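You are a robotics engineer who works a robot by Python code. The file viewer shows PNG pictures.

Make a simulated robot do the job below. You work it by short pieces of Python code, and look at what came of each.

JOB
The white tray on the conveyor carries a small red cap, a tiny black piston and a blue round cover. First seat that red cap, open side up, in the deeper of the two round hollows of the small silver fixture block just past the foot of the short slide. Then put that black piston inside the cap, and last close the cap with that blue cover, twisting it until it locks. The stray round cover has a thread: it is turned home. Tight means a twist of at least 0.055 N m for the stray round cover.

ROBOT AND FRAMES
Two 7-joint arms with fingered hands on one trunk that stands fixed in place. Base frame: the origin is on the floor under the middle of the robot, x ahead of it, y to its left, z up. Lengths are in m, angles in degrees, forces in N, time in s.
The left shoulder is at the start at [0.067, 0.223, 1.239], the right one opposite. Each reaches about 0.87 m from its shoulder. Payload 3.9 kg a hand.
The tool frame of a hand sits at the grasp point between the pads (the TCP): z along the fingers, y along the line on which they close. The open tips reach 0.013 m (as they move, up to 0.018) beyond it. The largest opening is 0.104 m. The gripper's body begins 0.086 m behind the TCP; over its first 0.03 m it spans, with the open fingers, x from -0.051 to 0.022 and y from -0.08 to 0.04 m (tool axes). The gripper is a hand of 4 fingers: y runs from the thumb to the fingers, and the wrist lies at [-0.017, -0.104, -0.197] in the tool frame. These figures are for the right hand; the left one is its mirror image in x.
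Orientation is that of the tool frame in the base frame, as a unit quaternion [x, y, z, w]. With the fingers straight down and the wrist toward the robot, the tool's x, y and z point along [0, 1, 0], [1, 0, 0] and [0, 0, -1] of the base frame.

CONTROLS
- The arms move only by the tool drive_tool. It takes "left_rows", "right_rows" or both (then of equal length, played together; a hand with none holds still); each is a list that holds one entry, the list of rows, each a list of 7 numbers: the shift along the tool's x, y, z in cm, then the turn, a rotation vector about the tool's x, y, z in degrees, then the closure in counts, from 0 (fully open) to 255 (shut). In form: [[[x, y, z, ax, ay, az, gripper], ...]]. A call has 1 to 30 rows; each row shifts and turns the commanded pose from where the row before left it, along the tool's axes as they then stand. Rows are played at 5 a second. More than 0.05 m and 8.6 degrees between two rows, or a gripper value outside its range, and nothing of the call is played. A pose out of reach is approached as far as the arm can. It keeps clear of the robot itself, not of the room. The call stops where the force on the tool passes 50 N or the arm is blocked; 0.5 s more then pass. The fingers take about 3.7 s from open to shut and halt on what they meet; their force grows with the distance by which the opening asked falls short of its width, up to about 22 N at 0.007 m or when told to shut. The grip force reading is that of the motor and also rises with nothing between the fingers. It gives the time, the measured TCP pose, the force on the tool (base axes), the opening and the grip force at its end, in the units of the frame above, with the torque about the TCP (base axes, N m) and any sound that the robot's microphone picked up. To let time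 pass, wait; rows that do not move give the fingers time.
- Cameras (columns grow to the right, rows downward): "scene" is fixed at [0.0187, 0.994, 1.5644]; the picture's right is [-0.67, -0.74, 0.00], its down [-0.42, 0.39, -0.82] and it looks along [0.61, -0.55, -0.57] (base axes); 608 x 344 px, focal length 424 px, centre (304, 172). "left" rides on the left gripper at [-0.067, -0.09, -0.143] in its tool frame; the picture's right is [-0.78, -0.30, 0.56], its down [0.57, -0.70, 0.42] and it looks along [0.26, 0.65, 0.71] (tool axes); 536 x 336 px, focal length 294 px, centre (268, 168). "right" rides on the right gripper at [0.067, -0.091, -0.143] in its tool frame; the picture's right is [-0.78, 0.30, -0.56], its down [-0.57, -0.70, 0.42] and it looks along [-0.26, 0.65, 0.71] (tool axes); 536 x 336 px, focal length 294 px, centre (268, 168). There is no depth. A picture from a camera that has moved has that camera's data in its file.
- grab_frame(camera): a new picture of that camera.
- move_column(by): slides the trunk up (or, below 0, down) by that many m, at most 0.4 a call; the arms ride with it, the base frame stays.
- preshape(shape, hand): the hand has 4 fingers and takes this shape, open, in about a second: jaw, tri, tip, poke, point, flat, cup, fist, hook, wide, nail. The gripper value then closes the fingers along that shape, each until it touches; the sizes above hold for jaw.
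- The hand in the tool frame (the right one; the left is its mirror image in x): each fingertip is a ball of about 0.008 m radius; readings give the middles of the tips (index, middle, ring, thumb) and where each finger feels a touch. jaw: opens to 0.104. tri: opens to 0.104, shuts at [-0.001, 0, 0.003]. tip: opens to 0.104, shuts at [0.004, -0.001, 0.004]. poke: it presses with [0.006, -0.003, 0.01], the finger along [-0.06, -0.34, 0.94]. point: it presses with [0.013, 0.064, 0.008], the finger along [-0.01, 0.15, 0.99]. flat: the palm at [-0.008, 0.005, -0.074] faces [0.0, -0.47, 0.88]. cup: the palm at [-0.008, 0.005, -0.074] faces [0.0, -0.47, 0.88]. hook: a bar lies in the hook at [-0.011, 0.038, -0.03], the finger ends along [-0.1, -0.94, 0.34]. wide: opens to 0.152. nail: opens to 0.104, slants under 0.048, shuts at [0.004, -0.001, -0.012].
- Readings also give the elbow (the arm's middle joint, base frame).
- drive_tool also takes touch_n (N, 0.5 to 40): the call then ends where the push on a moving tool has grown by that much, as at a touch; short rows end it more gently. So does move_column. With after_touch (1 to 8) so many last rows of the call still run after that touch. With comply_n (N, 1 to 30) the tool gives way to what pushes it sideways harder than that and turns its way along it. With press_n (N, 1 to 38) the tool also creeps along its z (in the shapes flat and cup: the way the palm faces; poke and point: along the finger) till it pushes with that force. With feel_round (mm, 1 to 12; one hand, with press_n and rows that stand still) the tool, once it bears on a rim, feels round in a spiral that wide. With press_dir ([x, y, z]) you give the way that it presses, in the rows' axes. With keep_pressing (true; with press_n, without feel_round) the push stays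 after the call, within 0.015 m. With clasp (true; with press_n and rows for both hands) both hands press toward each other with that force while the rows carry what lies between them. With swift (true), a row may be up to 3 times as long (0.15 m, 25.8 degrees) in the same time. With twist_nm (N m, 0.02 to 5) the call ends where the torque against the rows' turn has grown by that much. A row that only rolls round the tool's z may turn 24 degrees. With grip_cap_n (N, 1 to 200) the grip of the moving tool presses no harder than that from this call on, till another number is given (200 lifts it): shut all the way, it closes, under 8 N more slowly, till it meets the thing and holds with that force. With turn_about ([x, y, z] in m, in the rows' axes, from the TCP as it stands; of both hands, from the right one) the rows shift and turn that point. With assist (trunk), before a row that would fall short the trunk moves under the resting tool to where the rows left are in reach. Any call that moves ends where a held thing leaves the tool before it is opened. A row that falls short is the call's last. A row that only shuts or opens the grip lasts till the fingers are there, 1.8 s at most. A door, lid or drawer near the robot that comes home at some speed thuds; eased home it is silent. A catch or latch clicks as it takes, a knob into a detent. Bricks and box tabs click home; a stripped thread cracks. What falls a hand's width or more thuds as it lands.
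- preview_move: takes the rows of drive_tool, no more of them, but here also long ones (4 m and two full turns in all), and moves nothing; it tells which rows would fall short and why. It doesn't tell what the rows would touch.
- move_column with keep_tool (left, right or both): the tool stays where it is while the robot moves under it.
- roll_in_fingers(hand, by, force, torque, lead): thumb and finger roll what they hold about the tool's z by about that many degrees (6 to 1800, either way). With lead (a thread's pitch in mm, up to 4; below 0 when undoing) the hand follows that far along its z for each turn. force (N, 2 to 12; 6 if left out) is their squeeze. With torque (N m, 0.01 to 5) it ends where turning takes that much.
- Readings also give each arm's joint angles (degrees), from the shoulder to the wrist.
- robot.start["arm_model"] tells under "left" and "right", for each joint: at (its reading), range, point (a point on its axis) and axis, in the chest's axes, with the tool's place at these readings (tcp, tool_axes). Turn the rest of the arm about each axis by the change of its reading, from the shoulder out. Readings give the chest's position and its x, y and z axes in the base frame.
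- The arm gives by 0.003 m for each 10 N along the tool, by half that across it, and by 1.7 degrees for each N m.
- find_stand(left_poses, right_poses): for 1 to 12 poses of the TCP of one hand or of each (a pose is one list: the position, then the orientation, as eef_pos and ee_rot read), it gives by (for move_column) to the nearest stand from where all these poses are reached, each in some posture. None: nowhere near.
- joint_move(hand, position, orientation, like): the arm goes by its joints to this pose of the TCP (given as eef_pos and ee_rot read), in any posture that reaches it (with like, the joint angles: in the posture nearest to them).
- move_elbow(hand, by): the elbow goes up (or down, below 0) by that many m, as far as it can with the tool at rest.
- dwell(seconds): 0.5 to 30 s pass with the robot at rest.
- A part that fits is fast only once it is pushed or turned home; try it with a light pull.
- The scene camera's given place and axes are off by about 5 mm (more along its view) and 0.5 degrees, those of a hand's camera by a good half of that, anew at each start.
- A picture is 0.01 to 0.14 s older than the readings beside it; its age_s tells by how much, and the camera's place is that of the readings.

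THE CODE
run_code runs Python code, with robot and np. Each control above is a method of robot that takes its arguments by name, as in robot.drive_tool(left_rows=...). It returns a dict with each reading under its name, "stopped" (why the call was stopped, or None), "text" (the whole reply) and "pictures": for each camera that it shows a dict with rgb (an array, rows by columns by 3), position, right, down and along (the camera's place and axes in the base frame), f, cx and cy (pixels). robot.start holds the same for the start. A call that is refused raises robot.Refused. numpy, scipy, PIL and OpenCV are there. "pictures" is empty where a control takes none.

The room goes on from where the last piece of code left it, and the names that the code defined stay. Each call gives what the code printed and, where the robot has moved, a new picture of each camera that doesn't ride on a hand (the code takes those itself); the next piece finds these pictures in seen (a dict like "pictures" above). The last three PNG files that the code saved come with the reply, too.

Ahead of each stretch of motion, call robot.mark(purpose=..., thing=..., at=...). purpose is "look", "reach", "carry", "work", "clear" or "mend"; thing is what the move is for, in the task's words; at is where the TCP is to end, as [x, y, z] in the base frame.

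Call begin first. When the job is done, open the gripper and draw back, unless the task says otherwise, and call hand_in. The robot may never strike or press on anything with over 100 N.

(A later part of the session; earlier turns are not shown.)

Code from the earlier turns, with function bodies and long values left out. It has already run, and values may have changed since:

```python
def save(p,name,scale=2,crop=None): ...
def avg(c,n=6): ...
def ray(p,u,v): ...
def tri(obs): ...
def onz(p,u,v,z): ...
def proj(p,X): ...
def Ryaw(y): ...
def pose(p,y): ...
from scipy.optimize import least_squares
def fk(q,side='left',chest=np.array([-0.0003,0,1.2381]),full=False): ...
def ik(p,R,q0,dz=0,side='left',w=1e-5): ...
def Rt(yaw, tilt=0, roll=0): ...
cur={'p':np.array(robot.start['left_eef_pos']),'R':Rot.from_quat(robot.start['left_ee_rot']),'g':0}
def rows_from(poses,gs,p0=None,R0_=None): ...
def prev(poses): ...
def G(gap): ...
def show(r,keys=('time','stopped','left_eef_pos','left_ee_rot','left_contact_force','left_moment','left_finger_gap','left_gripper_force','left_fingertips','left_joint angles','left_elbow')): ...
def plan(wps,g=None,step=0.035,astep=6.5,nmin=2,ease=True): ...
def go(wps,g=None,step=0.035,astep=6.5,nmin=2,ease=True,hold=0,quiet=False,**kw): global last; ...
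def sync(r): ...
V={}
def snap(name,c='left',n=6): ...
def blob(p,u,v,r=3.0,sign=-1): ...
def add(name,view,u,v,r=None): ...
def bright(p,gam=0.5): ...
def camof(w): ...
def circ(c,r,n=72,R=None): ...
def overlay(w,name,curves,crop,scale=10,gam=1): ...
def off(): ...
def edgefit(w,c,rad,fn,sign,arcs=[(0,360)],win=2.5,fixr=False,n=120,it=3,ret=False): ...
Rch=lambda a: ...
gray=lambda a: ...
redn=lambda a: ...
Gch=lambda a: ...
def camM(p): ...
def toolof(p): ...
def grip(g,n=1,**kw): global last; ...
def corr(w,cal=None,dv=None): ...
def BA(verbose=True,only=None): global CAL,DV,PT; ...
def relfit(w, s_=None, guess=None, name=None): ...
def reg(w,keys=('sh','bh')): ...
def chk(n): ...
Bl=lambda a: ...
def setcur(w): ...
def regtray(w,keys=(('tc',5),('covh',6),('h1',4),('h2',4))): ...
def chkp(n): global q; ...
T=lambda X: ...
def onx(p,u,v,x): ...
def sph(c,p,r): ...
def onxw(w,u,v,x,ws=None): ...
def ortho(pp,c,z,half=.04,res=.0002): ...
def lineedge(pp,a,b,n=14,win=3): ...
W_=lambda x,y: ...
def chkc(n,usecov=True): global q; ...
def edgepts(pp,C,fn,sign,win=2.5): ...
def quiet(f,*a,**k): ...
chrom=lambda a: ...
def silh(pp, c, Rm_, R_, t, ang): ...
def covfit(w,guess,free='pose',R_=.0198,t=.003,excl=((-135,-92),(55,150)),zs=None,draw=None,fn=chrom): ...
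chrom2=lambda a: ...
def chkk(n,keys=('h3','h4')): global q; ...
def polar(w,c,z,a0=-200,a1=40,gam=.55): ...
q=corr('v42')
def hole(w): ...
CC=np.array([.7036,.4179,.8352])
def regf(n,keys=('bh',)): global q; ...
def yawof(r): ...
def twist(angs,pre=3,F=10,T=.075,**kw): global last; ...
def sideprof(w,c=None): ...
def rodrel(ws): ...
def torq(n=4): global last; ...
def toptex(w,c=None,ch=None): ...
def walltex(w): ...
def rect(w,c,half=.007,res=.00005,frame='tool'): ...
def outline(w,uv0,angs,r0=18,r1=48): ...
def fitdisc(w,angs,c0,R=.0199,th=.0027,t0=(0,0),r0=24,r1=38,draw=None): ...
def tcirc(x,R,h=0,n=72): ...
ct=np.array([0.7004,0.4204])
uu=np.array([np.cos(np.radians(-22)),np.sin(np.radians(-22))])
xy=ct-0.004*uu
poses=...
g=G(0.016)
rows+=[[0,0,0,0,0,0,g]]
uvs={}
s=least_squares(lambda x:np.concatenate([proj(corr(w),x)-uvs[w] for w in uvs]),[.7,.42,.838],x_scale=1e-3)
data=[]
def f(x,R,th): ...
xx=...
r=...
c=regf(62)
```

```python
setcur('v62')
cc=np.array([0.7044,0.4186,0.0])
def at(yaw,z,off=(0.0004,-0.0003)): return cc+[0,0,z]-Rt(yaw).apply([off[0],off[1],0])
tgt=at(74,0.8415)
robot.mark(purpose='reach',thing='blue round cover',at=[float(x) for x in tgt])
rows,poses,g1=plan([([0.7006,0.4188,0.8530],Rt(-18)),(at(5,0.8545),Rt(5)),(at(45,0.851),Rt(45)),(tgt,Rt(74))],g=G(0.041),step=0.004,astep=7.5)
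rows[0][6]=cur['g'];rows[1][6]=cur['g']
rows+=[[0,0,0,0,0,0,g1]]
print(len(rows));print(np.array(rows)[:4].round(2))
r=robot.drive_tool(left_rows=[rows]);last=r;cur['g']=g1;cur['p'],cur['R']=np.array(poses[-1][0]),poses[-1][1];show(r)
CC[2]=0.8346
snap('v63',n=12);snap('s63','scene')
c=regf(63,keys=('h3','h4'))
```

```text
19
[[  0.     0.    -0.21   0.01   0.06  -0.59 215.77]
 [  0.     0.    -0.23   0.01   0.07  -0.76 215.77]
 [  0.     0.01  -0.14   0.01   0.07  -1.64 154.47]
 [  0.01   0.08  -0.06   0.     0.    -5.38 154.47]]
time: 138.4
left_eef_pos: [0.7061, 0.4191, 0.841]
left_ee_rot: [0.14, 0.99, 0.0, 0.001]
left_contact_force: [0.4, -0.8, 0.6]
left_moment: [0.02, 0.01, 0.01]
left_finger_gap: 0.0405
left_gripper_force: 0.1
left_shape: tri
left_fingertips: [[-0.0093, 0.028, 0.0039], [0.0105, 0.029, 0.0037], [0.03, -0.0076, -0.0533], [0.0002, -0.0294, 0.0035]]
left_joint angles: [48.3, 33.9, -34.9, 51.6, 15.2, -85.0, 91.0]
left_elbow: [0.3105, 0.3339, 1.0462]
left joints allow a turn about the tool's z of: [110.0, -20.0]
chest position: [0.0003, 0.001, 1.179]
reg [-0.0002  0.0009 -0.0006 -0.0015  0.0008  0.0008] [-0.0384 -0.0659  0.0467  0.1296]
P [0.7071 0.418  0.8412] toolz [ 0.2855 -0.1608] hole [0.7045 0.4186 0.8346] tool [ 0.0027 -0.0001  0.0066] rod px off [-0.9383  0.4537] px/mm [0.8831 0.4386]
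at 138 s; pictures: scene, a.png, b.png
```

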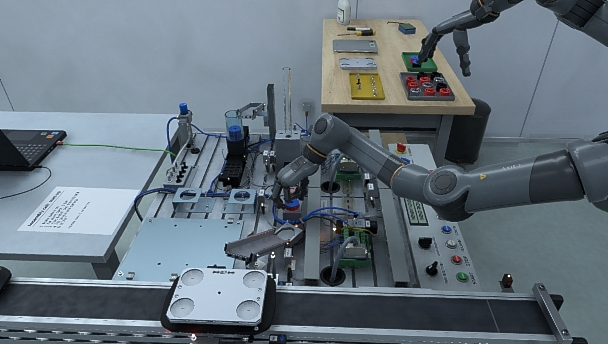

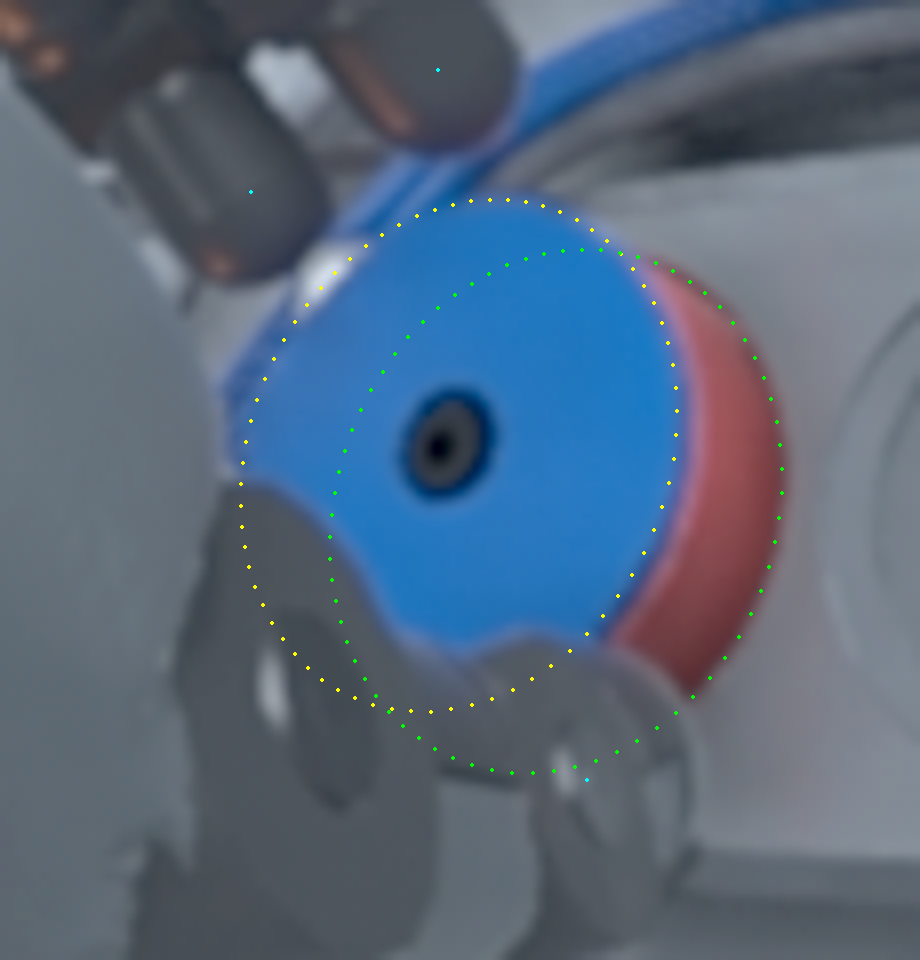

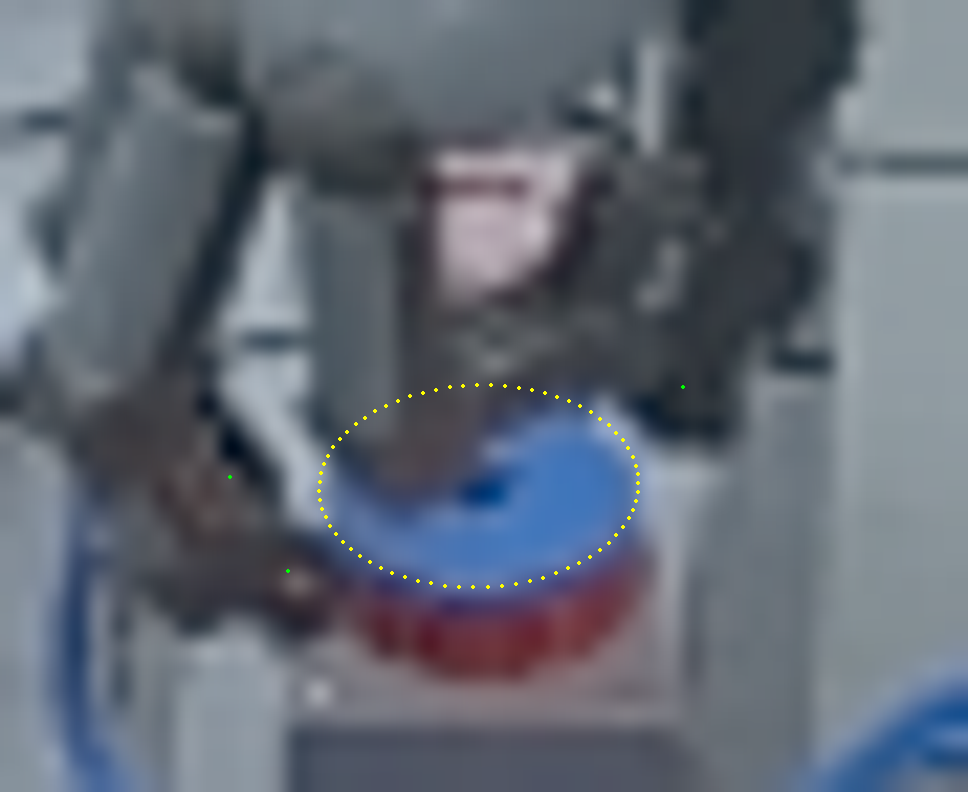

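```python
def rodobs(w,c0):
    c,rad,uv=quiet(edgefit,w,c0,.0043,lambda a:a[...,2],1,win=3.5)
    hb=np.array(blob(V[w],uv[0],uv[1]+.5,2.8));hb=np.array(blob(V[w],hb[0],hb[1],2.8));pp=corr(w)
    J=np.array([proj(pp,c+.001*np.array(e))-uv for e in np.eye(3)]).T
    return J,hb-uv
def rodsolve(ws,c0):
    o=[rodobs(w,c0) for w in ws];A=np.concatenate([a for a,b in o]);b=np.concatenate([b for a,b in o]);x=np.linalg.lstsq(A,b,rcond=None)[0]
    print(ws,'mm',x.round(2),'az',np.degrees(np.arctan2(x[1],x[0])).round(),'res',(A@x-b).round(2));return x
rodsolve(['v62','v63'],c);rodsolve(['v47','v48','v51','v52'],CC);rodsolve(['v53','v54','v56','v58','v59'],[.7048,.4175,.8346])
robot.mark(purpose='reach',thing='blue round cover',at=[0.7050,0.4187,0.8417])
g=cur['g']
r=robot.drive_tool(left_rows=[[[0.11,0,-0.03,0,0,0,g],[0.11,0,-0.02,0,0,0,g]]+[[0,0,0,0,0,0,255]]*6],grip_cap_n=14);last=r;cur['g']=255;show(r)
c=regf(64,keys=('h3','h4'))
```

```text
['v62', 'v63'] mm [-0.64  0.33 -0.  ] az 153.0 res [ 0.06 -0.02 -0.02 -0.05]
['v47', 'v48', 'v51', 'v52'] mm [-0.29 -0.28 -0.86] az -137.0 res [-0.22 -0.16 -0.09 -0.08  0.29  0.01  0.09  0.02]
['v53', 'v54', 'v56', 'v58', 'v59'] mm [-0.15 -0.04 -0.62] az -165.0 res [-0.02 -0.02 -0.02 -0.05  0.03  0.01  0.03  0.08 -0.02 -0.03]
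time: 140.8
left_eef_pos: [0.7052, 0.4204, 0.8425]
left_ee_rot: [0.14, 0.99, 0.0, 0.001]
left_contact_force: [0.4, -0.1, 3.2]
left_mean force: [0.06, -0.55, 2.33]
left_moment: [-0.01, -0.03, 0.01]
left_finger_gap: 0.0285
left_gripper_force: 5.3
left_shape: tri
left_fingertips: [[-0.0091, 0.0221, 0.004], [0.0109, 0.0214, 0.0046], [0.0298, -0.0058, -0.059], [0.0005, -0.0242, 0.0032]]
left_touch: [[-0.0075, 0.0187, 0.0082], [0.0073, 0.0182, 0.009], -, [0.0002, -0.02, 0.0073]]
left_joint angles: [47.8, 34.2, -34.6, 52.6, 15.1, -85.4, 91.0]
left_elbow: [0.309, 0.3352, 1.0426]
left joints allow a turn about the tool's z of: [120.0, -20.0]
chest position: [-0.0001, 0.0006, 1.179]
reg [ 0.0005  0.0001 -0.0003 -0.0006  0.0002 -0.0002] [-0.0012 -0.0309  0.05    0.0288]
P [0.7052 0.4186 0.8425] toolz [ 0.3767 -0.0721] hole [0.7046 0.4187 0.8346] tool [ 0.0007 -0.0001  0.0079] rod px off [-0.869   0.4792] px/mm [0.8654 0.4463]
at 141 s; pictures: scene, a.png, b.png
```

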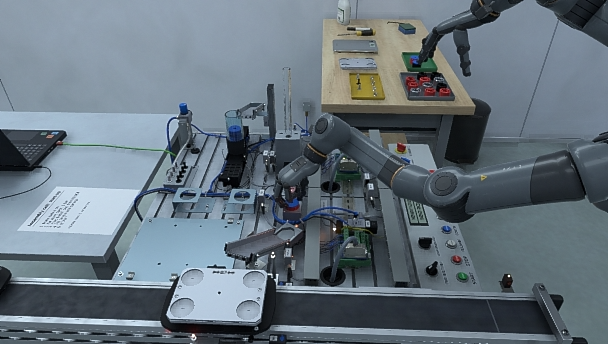

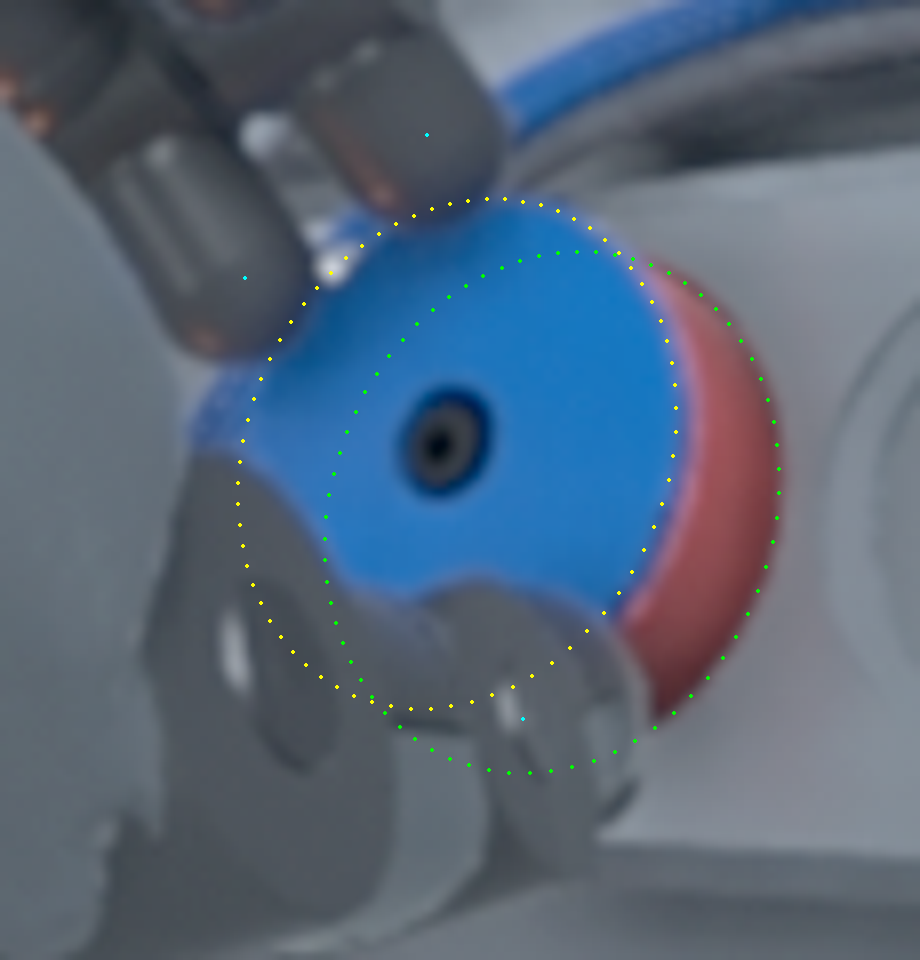

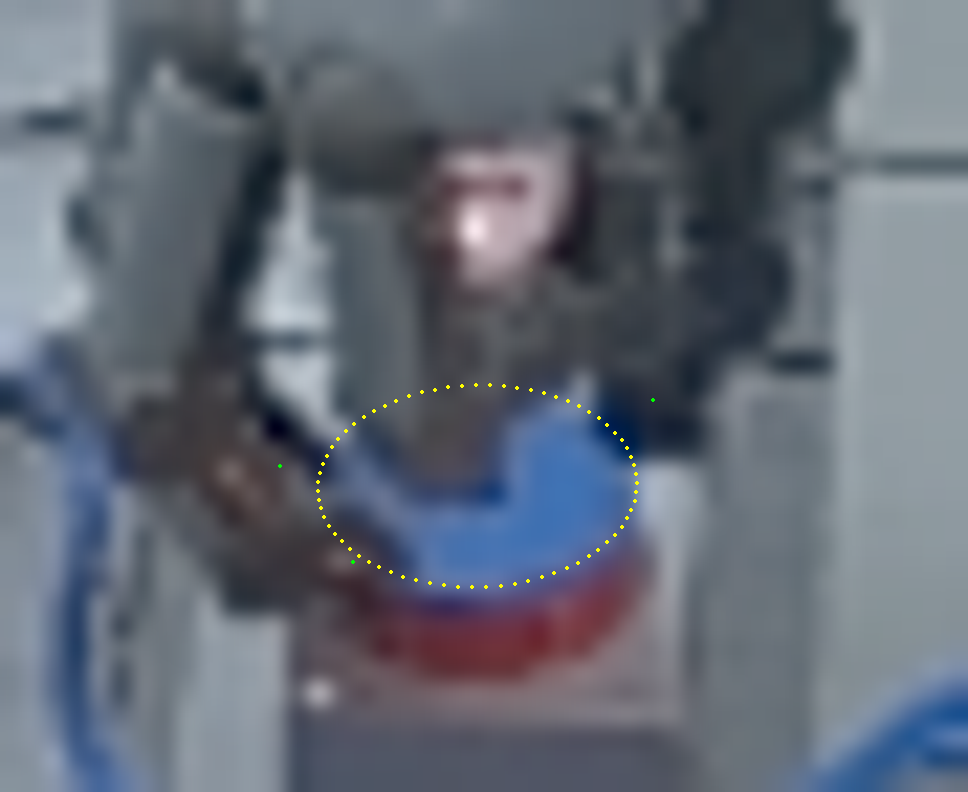

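```python
robot.mark(purpose='work',thing='blue round cover',at=[0.7058,0.4208,0.8420])
rows=[[0,0,0,0,0,0,255]]*2+[[0,0.07,0,0,0,0,255]]*6+[[0,0,0,0,0,0,255]]*3
r=robot.drive_tool(left_rows=[rows],press_n=5,keep_pressing=True,grip_cap_n=16);last=r;sync(r);show(r)
c=regf(65,keys=('h3','h4'))
```

```text
time: 143.2
left_eef_pos: [0.7056, 0.421, 0.8425]
left_ee_rot: [0.141, 0.99, -0.002, 0.003]
left_contact_force: [0.0, -3.6, 4.6]
left_mean force: [-0.68, -4.02, 5.23]
left_still pressing with: 5
left_moment: [-0.07, 0.01, 0.02]
left_finger_gap: 0.0285
left_gripper_force: 4.6
left_shape: tri
left_fingertips: [[-0.0093, 0.021, 0.0041], [0.0109, 0.0196, 0.0027], [0.0298, -0.0058, -0.059], [-0.0006, -0.0249, 0.0037]]
left_touch: [[-0.0061, 0.0176, 0.0077], [0.0091, 0.0161, 0.0077], -, [-0.0001, -0.021, 0.0082]]
left_joint angles: [48.0, 34.2, -34.5, 51.8, 15.4, -84.8, 90.7]
left_elbow: [0.312, 0.3378, 1.0438]
left joints allow a turn about the tool's z of: [110.0, -20.0]
chest position: [-0.001, -0.0021, 1.1814]
reg [ 0.0003  0.0006 -0.     -0.0007  0.0001 -0.0016] [-0.0687 -0.0172  0.1286 -0.021 ]
P [0.706  0.4204 0.8423] toolz [ 0.3718 -0.1937] hole [0.7049 0.419  0.8346] tool [ 0.0007 -0.0017  0.0077] rod px off [-1.0263  0.5651] px/mm [0.8671 0.4383]
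at 143 s; pictures: scene, a.png, b.png
```

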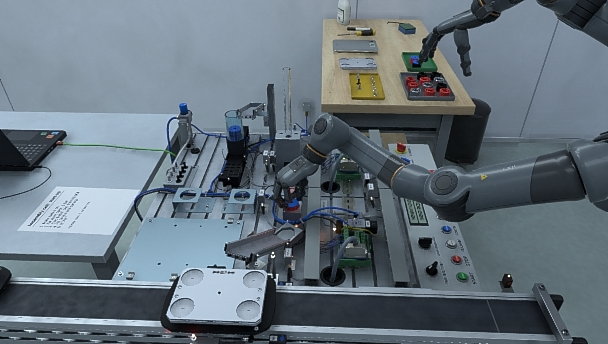

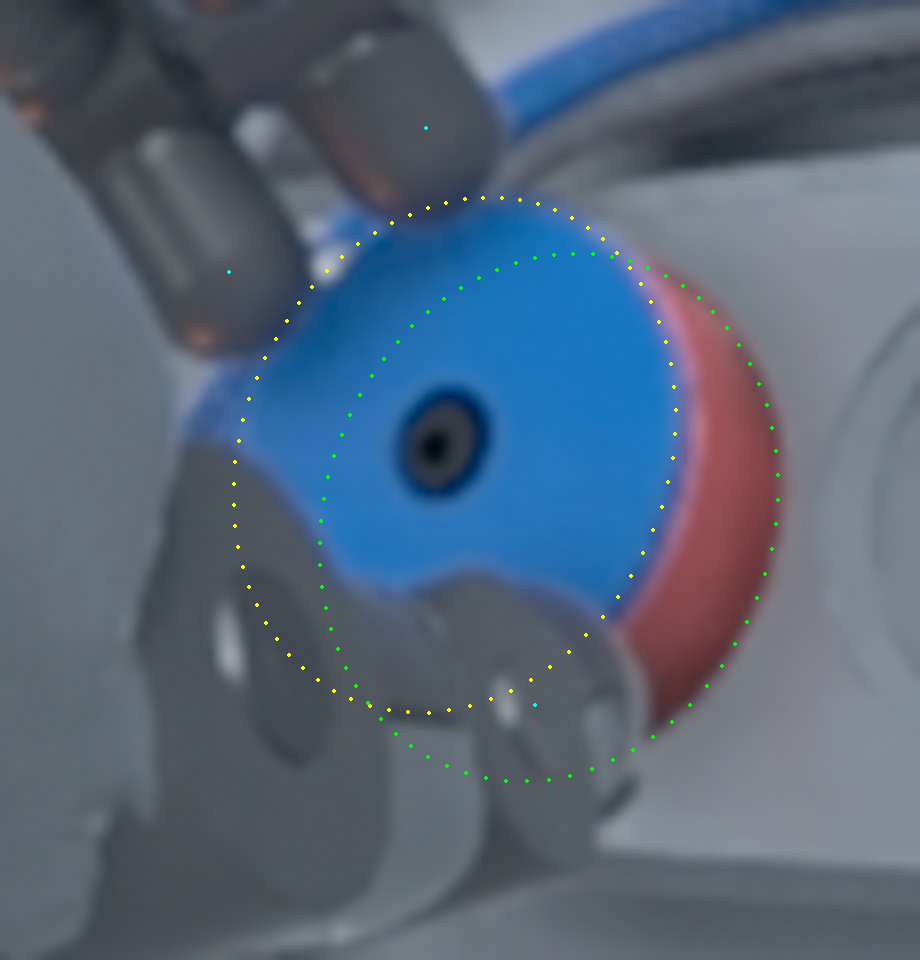

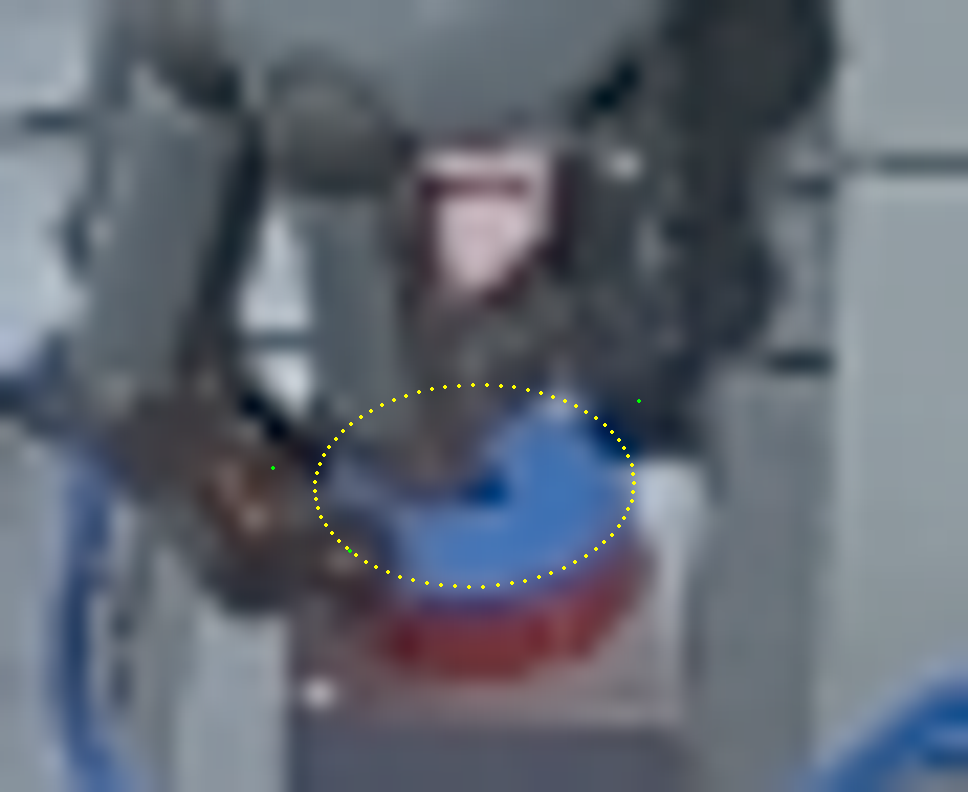

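```python
robot.mark(purpose='work',thing='blue round cover',at=[0.7078,0.4195,0.8420])
rows=[[0,0.04,0,0,0,3,255]]*3+[[0,0,0,0,0,3,255]]*12
r=robot.drive_tool(left_rows=[rows],turn_about=[0.0007,-.0045,.008],twist_nm=0.10,press_n=5,keep_pressing=True);last=r;sync(r);show(r);print(yawof(r))
if not r['stopped']: torq(2)
snap('v66',n=12);snap('s66','scene')
c=regf(66,keys=('bh',) if yawof(r)<55 else ('h3','h4'))
J,o=rodobs('v66',c);print('obs',o,'if cap still',J@[-.68,.33,0],'if along',rodobs('v65',c)[1])
```

```text
time: 145.4
left_eef_pos: [0.7075, 0.4214, 0.8441]
left_ee_rot: [0.277, 0.961, -0.002, 0.003]
left_contact_force: [-0.8, -1.8, 2.2]
left_moment: [-0.09, 0.03, -0.02]
left_finger_gap: 0.0239
left_gripper_force: 10.8
left_shape: tri
left_fingertips: [[-0.0081, 0.0165, 0.0034], [0.0109, 0.019, 0.0024], [0.0304, -0.0056, -0.0602], [-0.001, -0.0211, 0.002]]
left_touch: [[-0.0079, 0.0149, 0.0094], [0.0068, 0.0166, 0.0107], -, [0.0011, -0.0215, 0.0109]]
left_joint angles: [42.9, 38.8, -33.2, 61.1, 17.5, -78.1, 78.2]
left_elbow: [0.2917, 0.363, 1.0379]
left joints allow a turn about the tool's z of: [100.0, -30.0]
chest position: [-0.0006, -0.0018, 1.1814]
stopped in row 7 (left hand): the held thing left the tool; the commanded pose is now the measured one
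57.84122578482003
reg [-0.0003 -0.0005 -0.0003 -0.0002  0.0001 -0.    ] [ 0.0122  0.0226 -0.0621  0.0038  0.0722  0.0067]
P [0.708  0.42   0.8444] toolz [ 0.2978 -0.3293] hole [0.705  0.4191 0.8346] tool [ 0.0022 -0.0023  0.0098] rod px off [-0.9804  0.8006] px/mm [0.8581 0.4217]
obs [-0.9905  0.8027] if cap still [-0.9201  0.7421] if along [-1.024   0.5634]
at 145 s; pictures: scene, a.png, b.png
```

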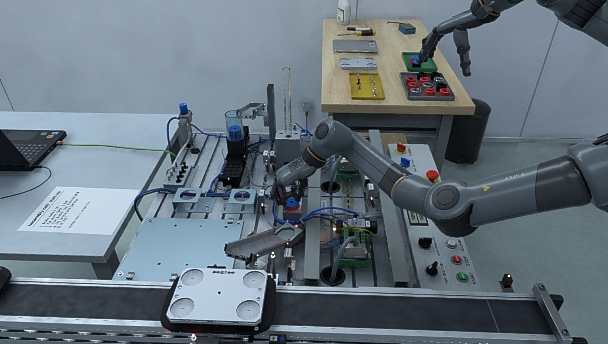

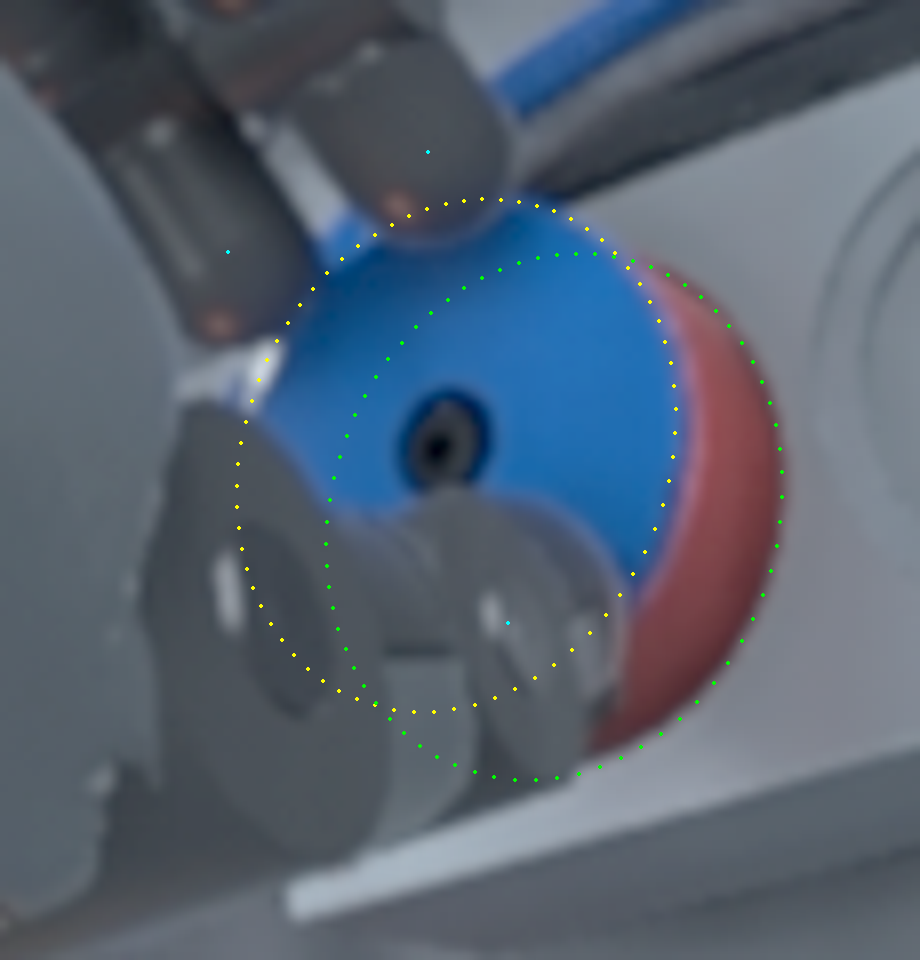

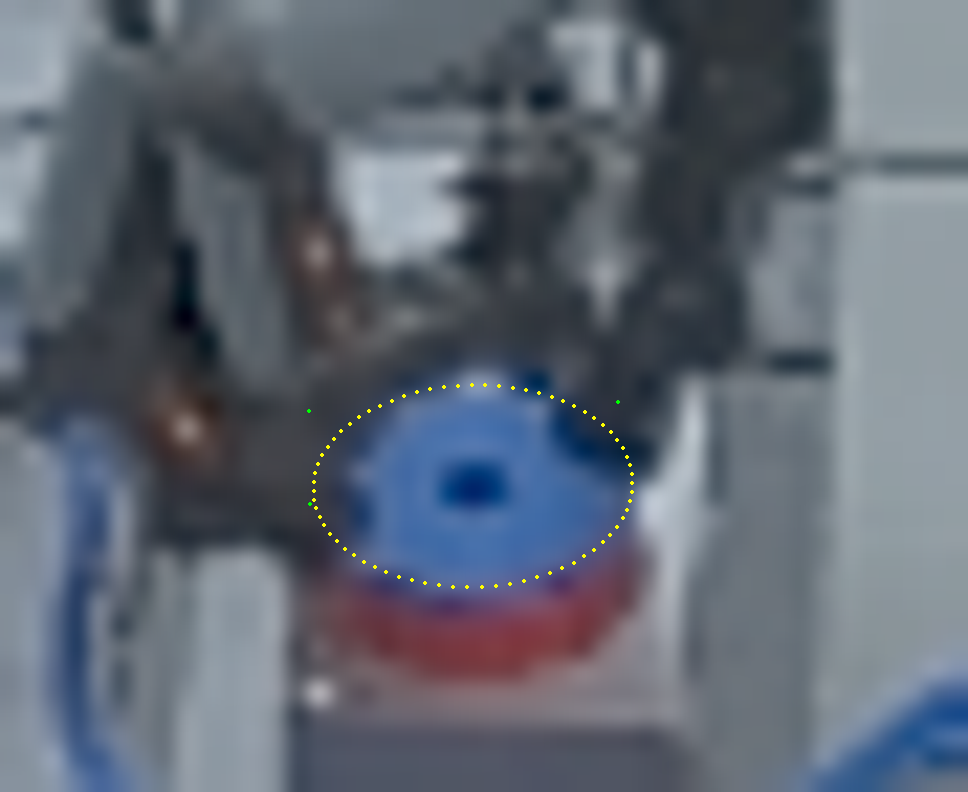

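```python
robot.mark(purpose='work',thing='blue round cover',at=[0.7092,0.4180,0.8445])
rows=[[0.03,0.08,0,0,0,0,255]]*2+[[0.03,0.08,0,0,0,2,255]]*2+[[0,0,0,0,0,3,255]]*15
r=robot.drive_tool(left_rows=[rows],turn_about=[0.001,-.005,.010],twist_nm=0.10,press_n=5,keep_pressing=True);last=r;sync(r);show(r);print(yawof(r))
if not r['stopped']: torq(2)
snap('v67',n=12);snap('s67','scene')
c=regf(67,keys=('bh',) if yawof(r)<50 else ('h3','h4'))
J,o=rodobs('v67',c);print('obs',o,'if cap still',J@[-.72,.36,0],'if along',rodobs('v66',c)[1])
```

```text
time: 151.7
left_eef_pos: [0.7091, 0.4189, 0.8449]
left_ee_rot: [0.649, 0.761, -0.001, 0.001]
left_contact_force: [-4.6, -3.6, 5.5]
left_still pressing with: 5
left_moment: [-0.08, 0.15, 0.1]
left_finger_gap: 0.0223
left_gripper_force: 15.5
left_shape: tri
left_fingertips: [[-0.0082, 0.0152, 0.0028], [0.0103, 0.0174, 0.0029], [0.0297, -0.0043, -0.0649], [-0.0018, -0.0204, 0.0029]]
left_touch: [[-0.0051, 0.0144, 0.0109], [0.0067, 0.0149, 0.0106], -, [0.0, -0.0227, 0.0118]]
left_joint angles: [36.5, 49.4, -30.3, 69.7, 43.3, -54.8, 27.0]
left_elbow: [0.255, 0.4146, 1.0465]
left joints allow a turn about the tool's z of: [50.0, -80.0]
chest position: [-0.0014, -0.0019, 1.1814]
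9.083218500200797
152.2 [-0.07, 0.14, 0.02] [-3.9, -3.46, 4.64] [0.7091, 0.4189, 0.8449] [[-0.0052, 0.0153, 0.0102], [0.0069, 0.0146, 0.0113], None, [-0.0008, -0.0234, 0.0114]] []
152.7 [-0.1, 0.15, 0.1] [-4.89, -3.38, 4.69] [0.7093, 0.4188, 0.8448] [[-0.0047, 0.0142, 0.0111], [0.0073, 0.0156, 0.0112], None, [-0.0009, -0.0231, 0.0114]] []
[-0.085  0.145  0.06 ]
reg [-0.0006 -0.0002 -0.0001 -0.0004 -0.0005  0.0003] [ 0.0682  0.0697 -0.0589 -0.0579]
P [0.7092 0.4184 0.8445] toolz [ 0.0518 -0.3004] hole [0.7056 0.4191 0.8346] tool [ 0.0013 -0.0035  0.0099] rod px off [-0.7993  0.4444] px/mm [0.8592 0.4213]
obs [-0.8038  0.4455] if cap still [-0.2564  1.3049] if along [-0.9819  0.8089]
at 153 s; pictures: scene, a.png, b.png
```

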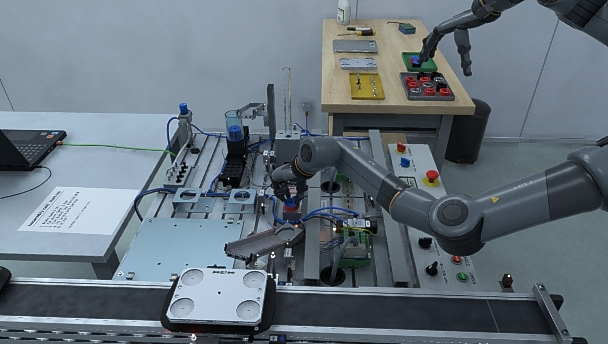

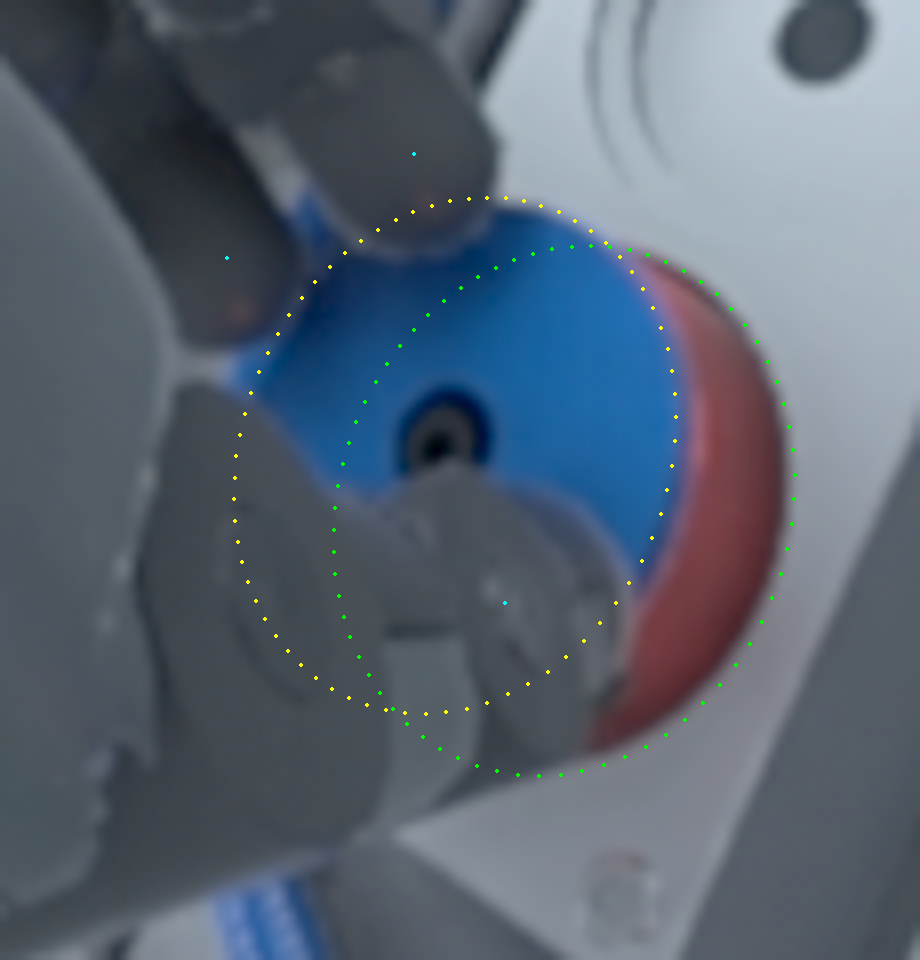

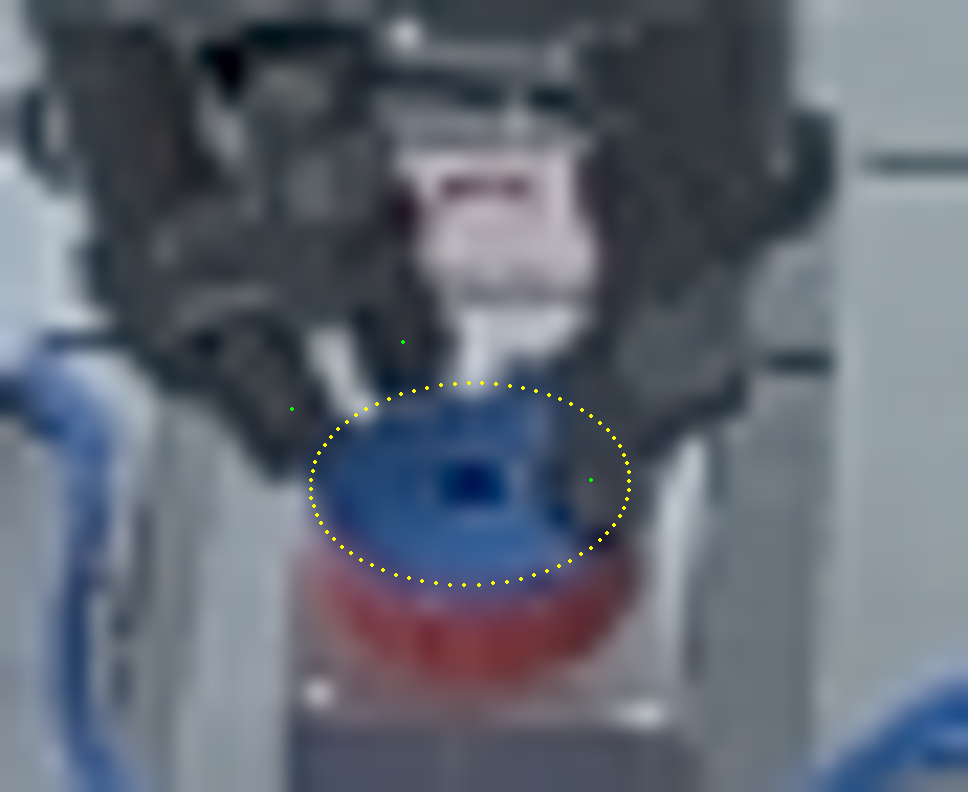

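```python
print(robot.grab_frame(camera='left')['text'][:300])
def rodobs2(w,c0):
    pp=corr(w);yaw=np.degrees(np.arctan2(pp['Rm'][1,1],pp['Rm'][0,1]))
    c,rad,uv=quiet(edgefit,w,c0,.00433,lambda a:a[...,2],1,win=3.5,arcs=[(yaw-165,yaw+95)],fixr=True,it=4)
    hb=np.array(blob(V[w],uv[0],uv[1]+.5,2.8));hb=np.array(blob(V[w],hb[0],hb[1],2.8))
    J=np.array([proj(pp,c+.001*np.array(e))-uv for e in np.eye(3)]).T
    e=np.linalg.solve(J[:,:2],hb-uv);az=np.degrees(np.arctan2(e[1],e[0]))
    print(w,'yaw %.0f'%yaw,'c',c[:2],'ecc %.2f az %.0f rel %.0f'%(np.hypot(*e),az%360,(az-yaw)%360))
    return c
for n in [47,48,49,50,51,52,53,54,56,57,58,59,62,63,64,65,66,67]:
    rodobs2('v%d'%n,[.7046,.4181,.8346])
torq(6)
```

```text
taken
v47 yaw 70 c [0.7033 0.4182] ecc 1.07 az 265 rel 195
v48 yaw 70 c [0.7033 0.4183] ecc 0.98 az 263 rel 193
v49 yaw 70 c [0.7033 0.4188] ecc 1.19 az 259 rel 189
v50 yaw 30 c [0.7041 0.4181] ecc 0.94 az 237 rel 207
v51 yaw 30 c [0.7034 0.4175] ecc 0.86 az 231 rel 201
v52 yaw 30 c [0.7035 0.4178] ecc 0.96 az 235 rel 205
v53 yaw 30 c [0.7034 0.4173] ecc 0.59 az 234 rel 204
v54 yaw 18 c [0.7048 0.4178] ecc 0.61 az 224 rel 206
v56 yaw 18 c [0.7059 0.4176] ecc 0.54 az 225 rel 208
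v57 yaw 18 c [0.7062 0.4178] ecc 0.64 az 229 rel 211
v58 yaw -2 c [0.706  0.4183] ecc 0.54 az 213 rel 214
v59 yaw -35 c [0.706  0.4184] ecc 0.64 az 175 rel 210
v62 yaw -20 c [0.7044 0.4187] ecc 0.71 az 150 rel 170
v63 yaw 74 c [0.7045 0.4186] ecc 0.70 az 155 rel 82
v64 yaw 74 c [0.7046 0.4187] ecc 0.63 az 159 rel 85
v65 yaw 74 c [0.7049 0.4189] ecc 0.75 az 158 rel 84
v66 yaw 58 c [0.705  0.4191] ecc 0.77 az 151 rel 93
v67 yaw 9 c [0.7055 0.4191] ecc 0.59 az 95 rel 86
153.2 [-0.11, 0.19, 0.08] [-5.57, -3.72, 5.51] [0.7094, 0.4188, 0.8449] [[-0.0054, 0.0157, 0.011], [0.0077, 0.015, 0.0111], None, [-0.001, -0.0226, 0.0121]] []
153.7 [-0.04, 0.19, 0.04] [-5.33, -3.87, 5.0] [0.7095, 0.4188, 0.8449] [[-0.0045, 0.0147, 0.0112], [0.0076, 0.0154, 0.0114], None, [-0.0001, -0.0238, 0.012]] []
154.2 [-0.1, 0.16, 0.08] [-5.58, -3.97, 4.94] [0.7095, 0.4187, 0.8449] [[-0.0049, 0.0153, 0.0112], [0.0069, 0.0155, 0.0112], None, [-0.0002, -0.0237, 0.012]] []
154.8 [-0.11, 0.15, 0.05] [-5.53, -4.14, 5.15] [0.7095, 0.4187, 0.8449] [[-0.005, 0.0151, 0.0102], [0.0078, 0.0152, 0.011], None, [0.0002, -0.0234, 0.0118]] []
155.3 [-0.11, 0.18, 0.04] [-5.65, -3.97, 5.08] [0.7095, 0.4187, 0.8449] [[-0.0052, 0.0151, 0.011], [0.0073, 0.0148, 0.0111], None, [0.0005, -0.0227, 0.0126]] []
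155.8 [-0.08, 0.16, 0.05] [-5.34, -3.73, 5.29] [0.7095, 0.4187, 0.8449] [[-0.0051, 0.0146, 0.0111], [0.0074, 0.0152, 0.0115], None, [-0.0006, -0.0228, 0.0118]] []
[-0.0917  0.1717  0.0567]
at 156 s; pictures: scene
```

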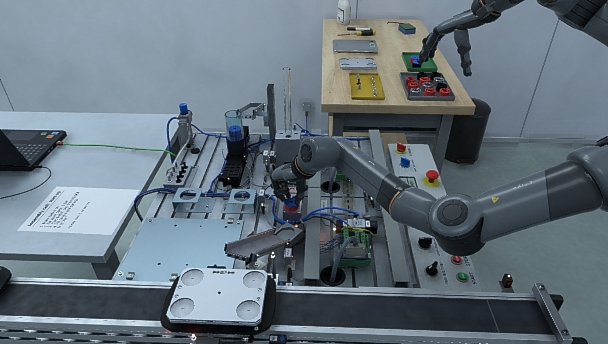

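```python
robot.mark(purpose='work',thing='blue round cover',at=[0.7057,0.4173,0.8448])
Rm=q['Rm'];d=Rm.T@np.array([-0.0050,-0.0024,0.0])*100/4
rows=[[float(d[0]),float(d[1]),z,0,0,0,255] for z in (-.06,-.09,-.09,-.02)]+[[0,0,0,0,0,0,255]]*2
r=robot.drive_tool(left_rows=[rows]);last=r;sync(r);show(r)
c=regf(68);rodobs2('v68',c)
```

```text
time: 157.0
left_eef_pos: [0.7079, 0.4188, 0.8457]
left_ee_rot: [0.65, 0.76, 0.001, 0.002]
left_contact_force: [0.9, -1.9, 0.8]
left_mean force: [0.63, -0.76, 1.27]
left_moment: [0.02, -0.1, -0.03]
left_finger_gap: 0.0231
left_gripper_force: 11.0
left_shape: tri
left_fingertips: [[-0.0082, 0.0165, 0.0029], [0.0109, 0.021, 0.0042], [0.0297, -0.0043, -0.0649], [-0.0011, -0.0187, 0.0021]]
left_touch: [[-0.0049, 0.0176, 0.0106], [0.0075, 0.0173, 0.0121], -, [0.0016, -0.0207, 0.0106]]
left_joint angles: [35.4, 50.0, -29.9, 71.7, 42.8, -55.1, 27.8]
left_elbow: [0.248, 0.4167, 1.0433]
left joints allow a turn about the tool's z of: [50.0, -80.0]
chest position: [-0.0004, -0.0012, 1.1804]
reg [ 0.0004 -0.0001 -0.0006  0.0004  0.0004  0.0012] [ 0.0876 -0.0764 -0.0841  0.0866]
P [0.7054 0.4173 0.8457] toolz [ 0.1674 -0.1293] hole [0.7048 0.4198 0.8346] tool [ 0.0025 -0.0002  0.0111] rod px off [-0.7628  0.9385] px/mm [0.8564 0.4265]
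v68 yaw 9 c [0.7048 0.4198] ecc 0.76 az 118 rel 109
at 157 s; pictures: scene, a.png, b.png
```

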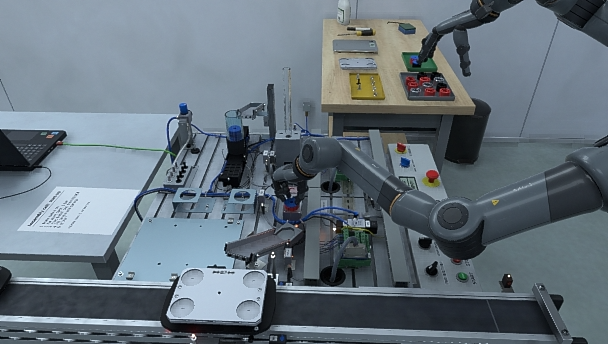

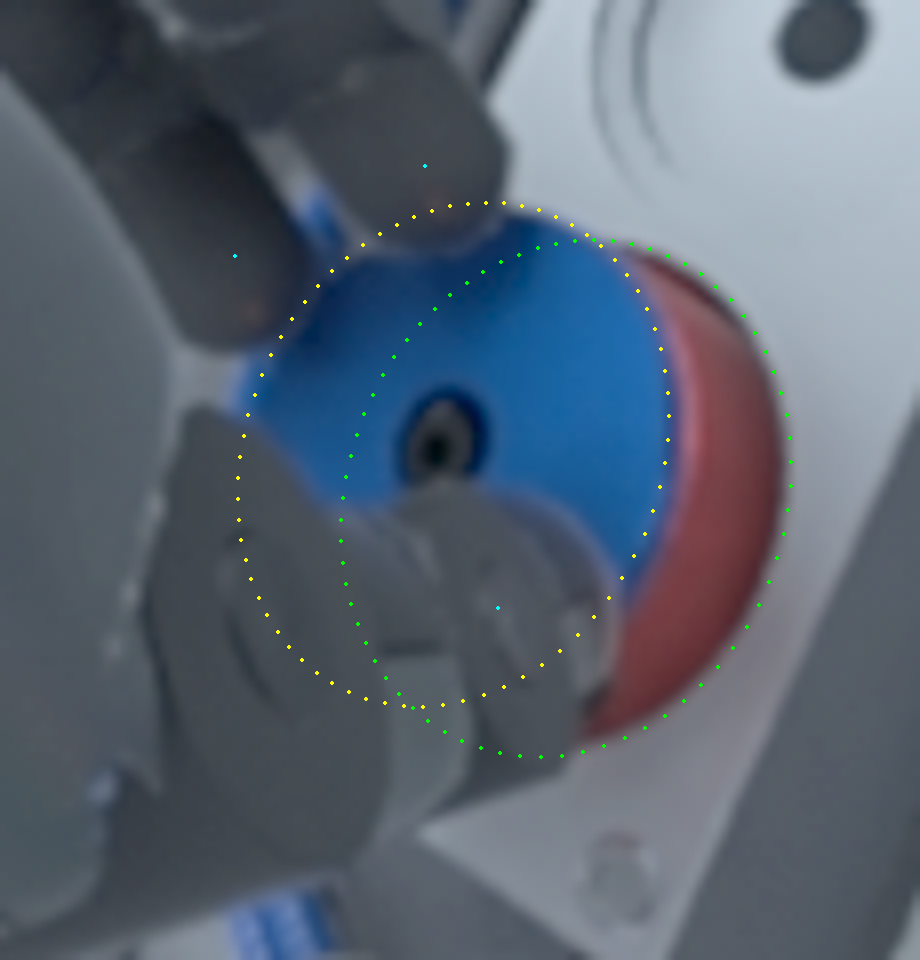

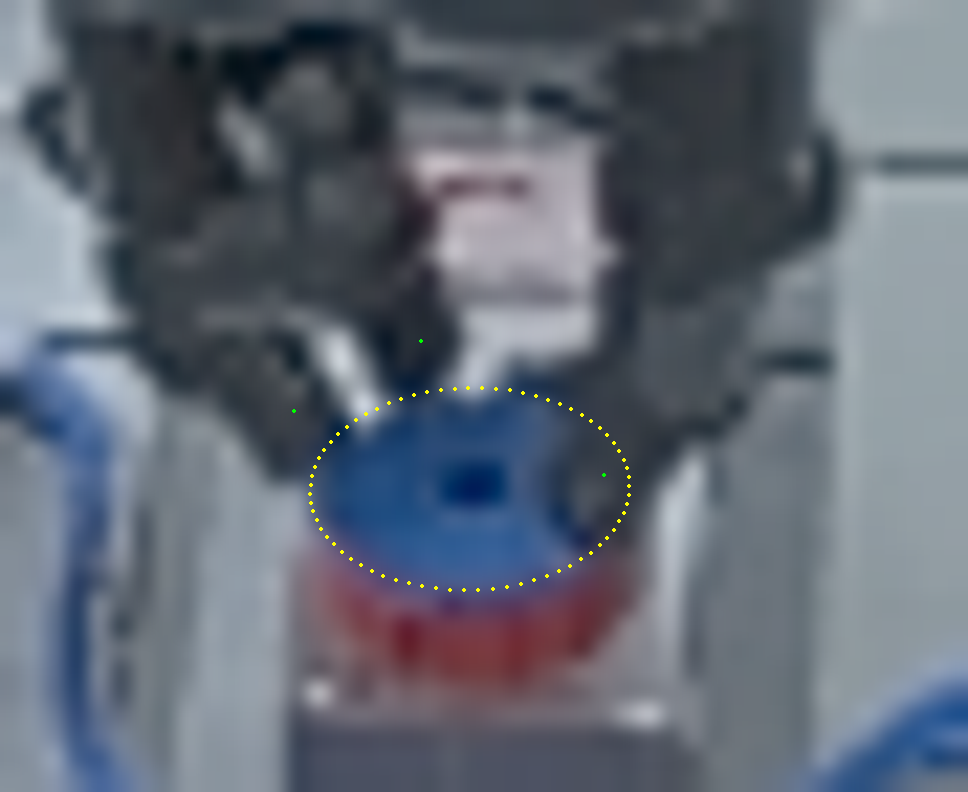

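```python
setcur('v68')
cc=np.array([0.7052,0.4189,0.0])
tgt=at(74,0.8413)+[-0.0018,0.0005,0]
robot.mark(purpose='reach',thing='blue round cover',at=[float(x) for x in at(74,0.8413)])
g=G(0.040)
r=robot.drive_tool(left_rows=[[[0,0.06,-0.07,0,0,0,255],[0.03,0,0,0,0,0,g],[0,0,0,0,0,0,g]]]);last=r;cur['g']=g;show(r)
c=regf(69);rodobs2('v69',c)
```

```text
time: 158.5
left_eef_pos: [0.7063, 0.4204, 0.8462]
left_ee_rot: [0.65, 0.76, 0.0, 0.001]
left_contact_force: [0.2, 0.1, -0.8]
left_moment: [0.01, 0.0, -0.01]
left_finger_gap: 0.0408
left_gripper_force: 0.1
left_shape: tri
left_fingertips: [[-0.0086, 0.0276, 0.004], [0.011, 0.0277, 0.0043], [0.0296, -0.0062, -0.0534], [0.0005, -0.0289, 0.0028]]
left_joint angles: [35.6, 50.1, -29.9, 71.4, 43.0, -55.1, 27.5]
left_elbow: [0.2487, 0.4173, 1.0475]
left joints allow a turn about the tool's z of: [50.0, -80.0]
chest position: [-0.0003, -0.0008, 1.1804]
reg [-0.0005  0.0005  0.0001 -0.     -0.0001 -0.0004] [-0.0472  0.0621  0.0273 -0.0333]
P [0.7058 0.4196 0.8458] toolz [ 0.1179 -0.1033] hole [0.7033 0.4178 0.8346] tool [-0.0013 -0.0028  0.0112] rod px off [-0.3659  1.154 ] px/mm [0.844  0.4297]
v69 yaw 9 c [0.7034 0.4178] ecc 0.78 az 147 rel 138
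at 159 s; pictures: scene, a.png, b.png
```

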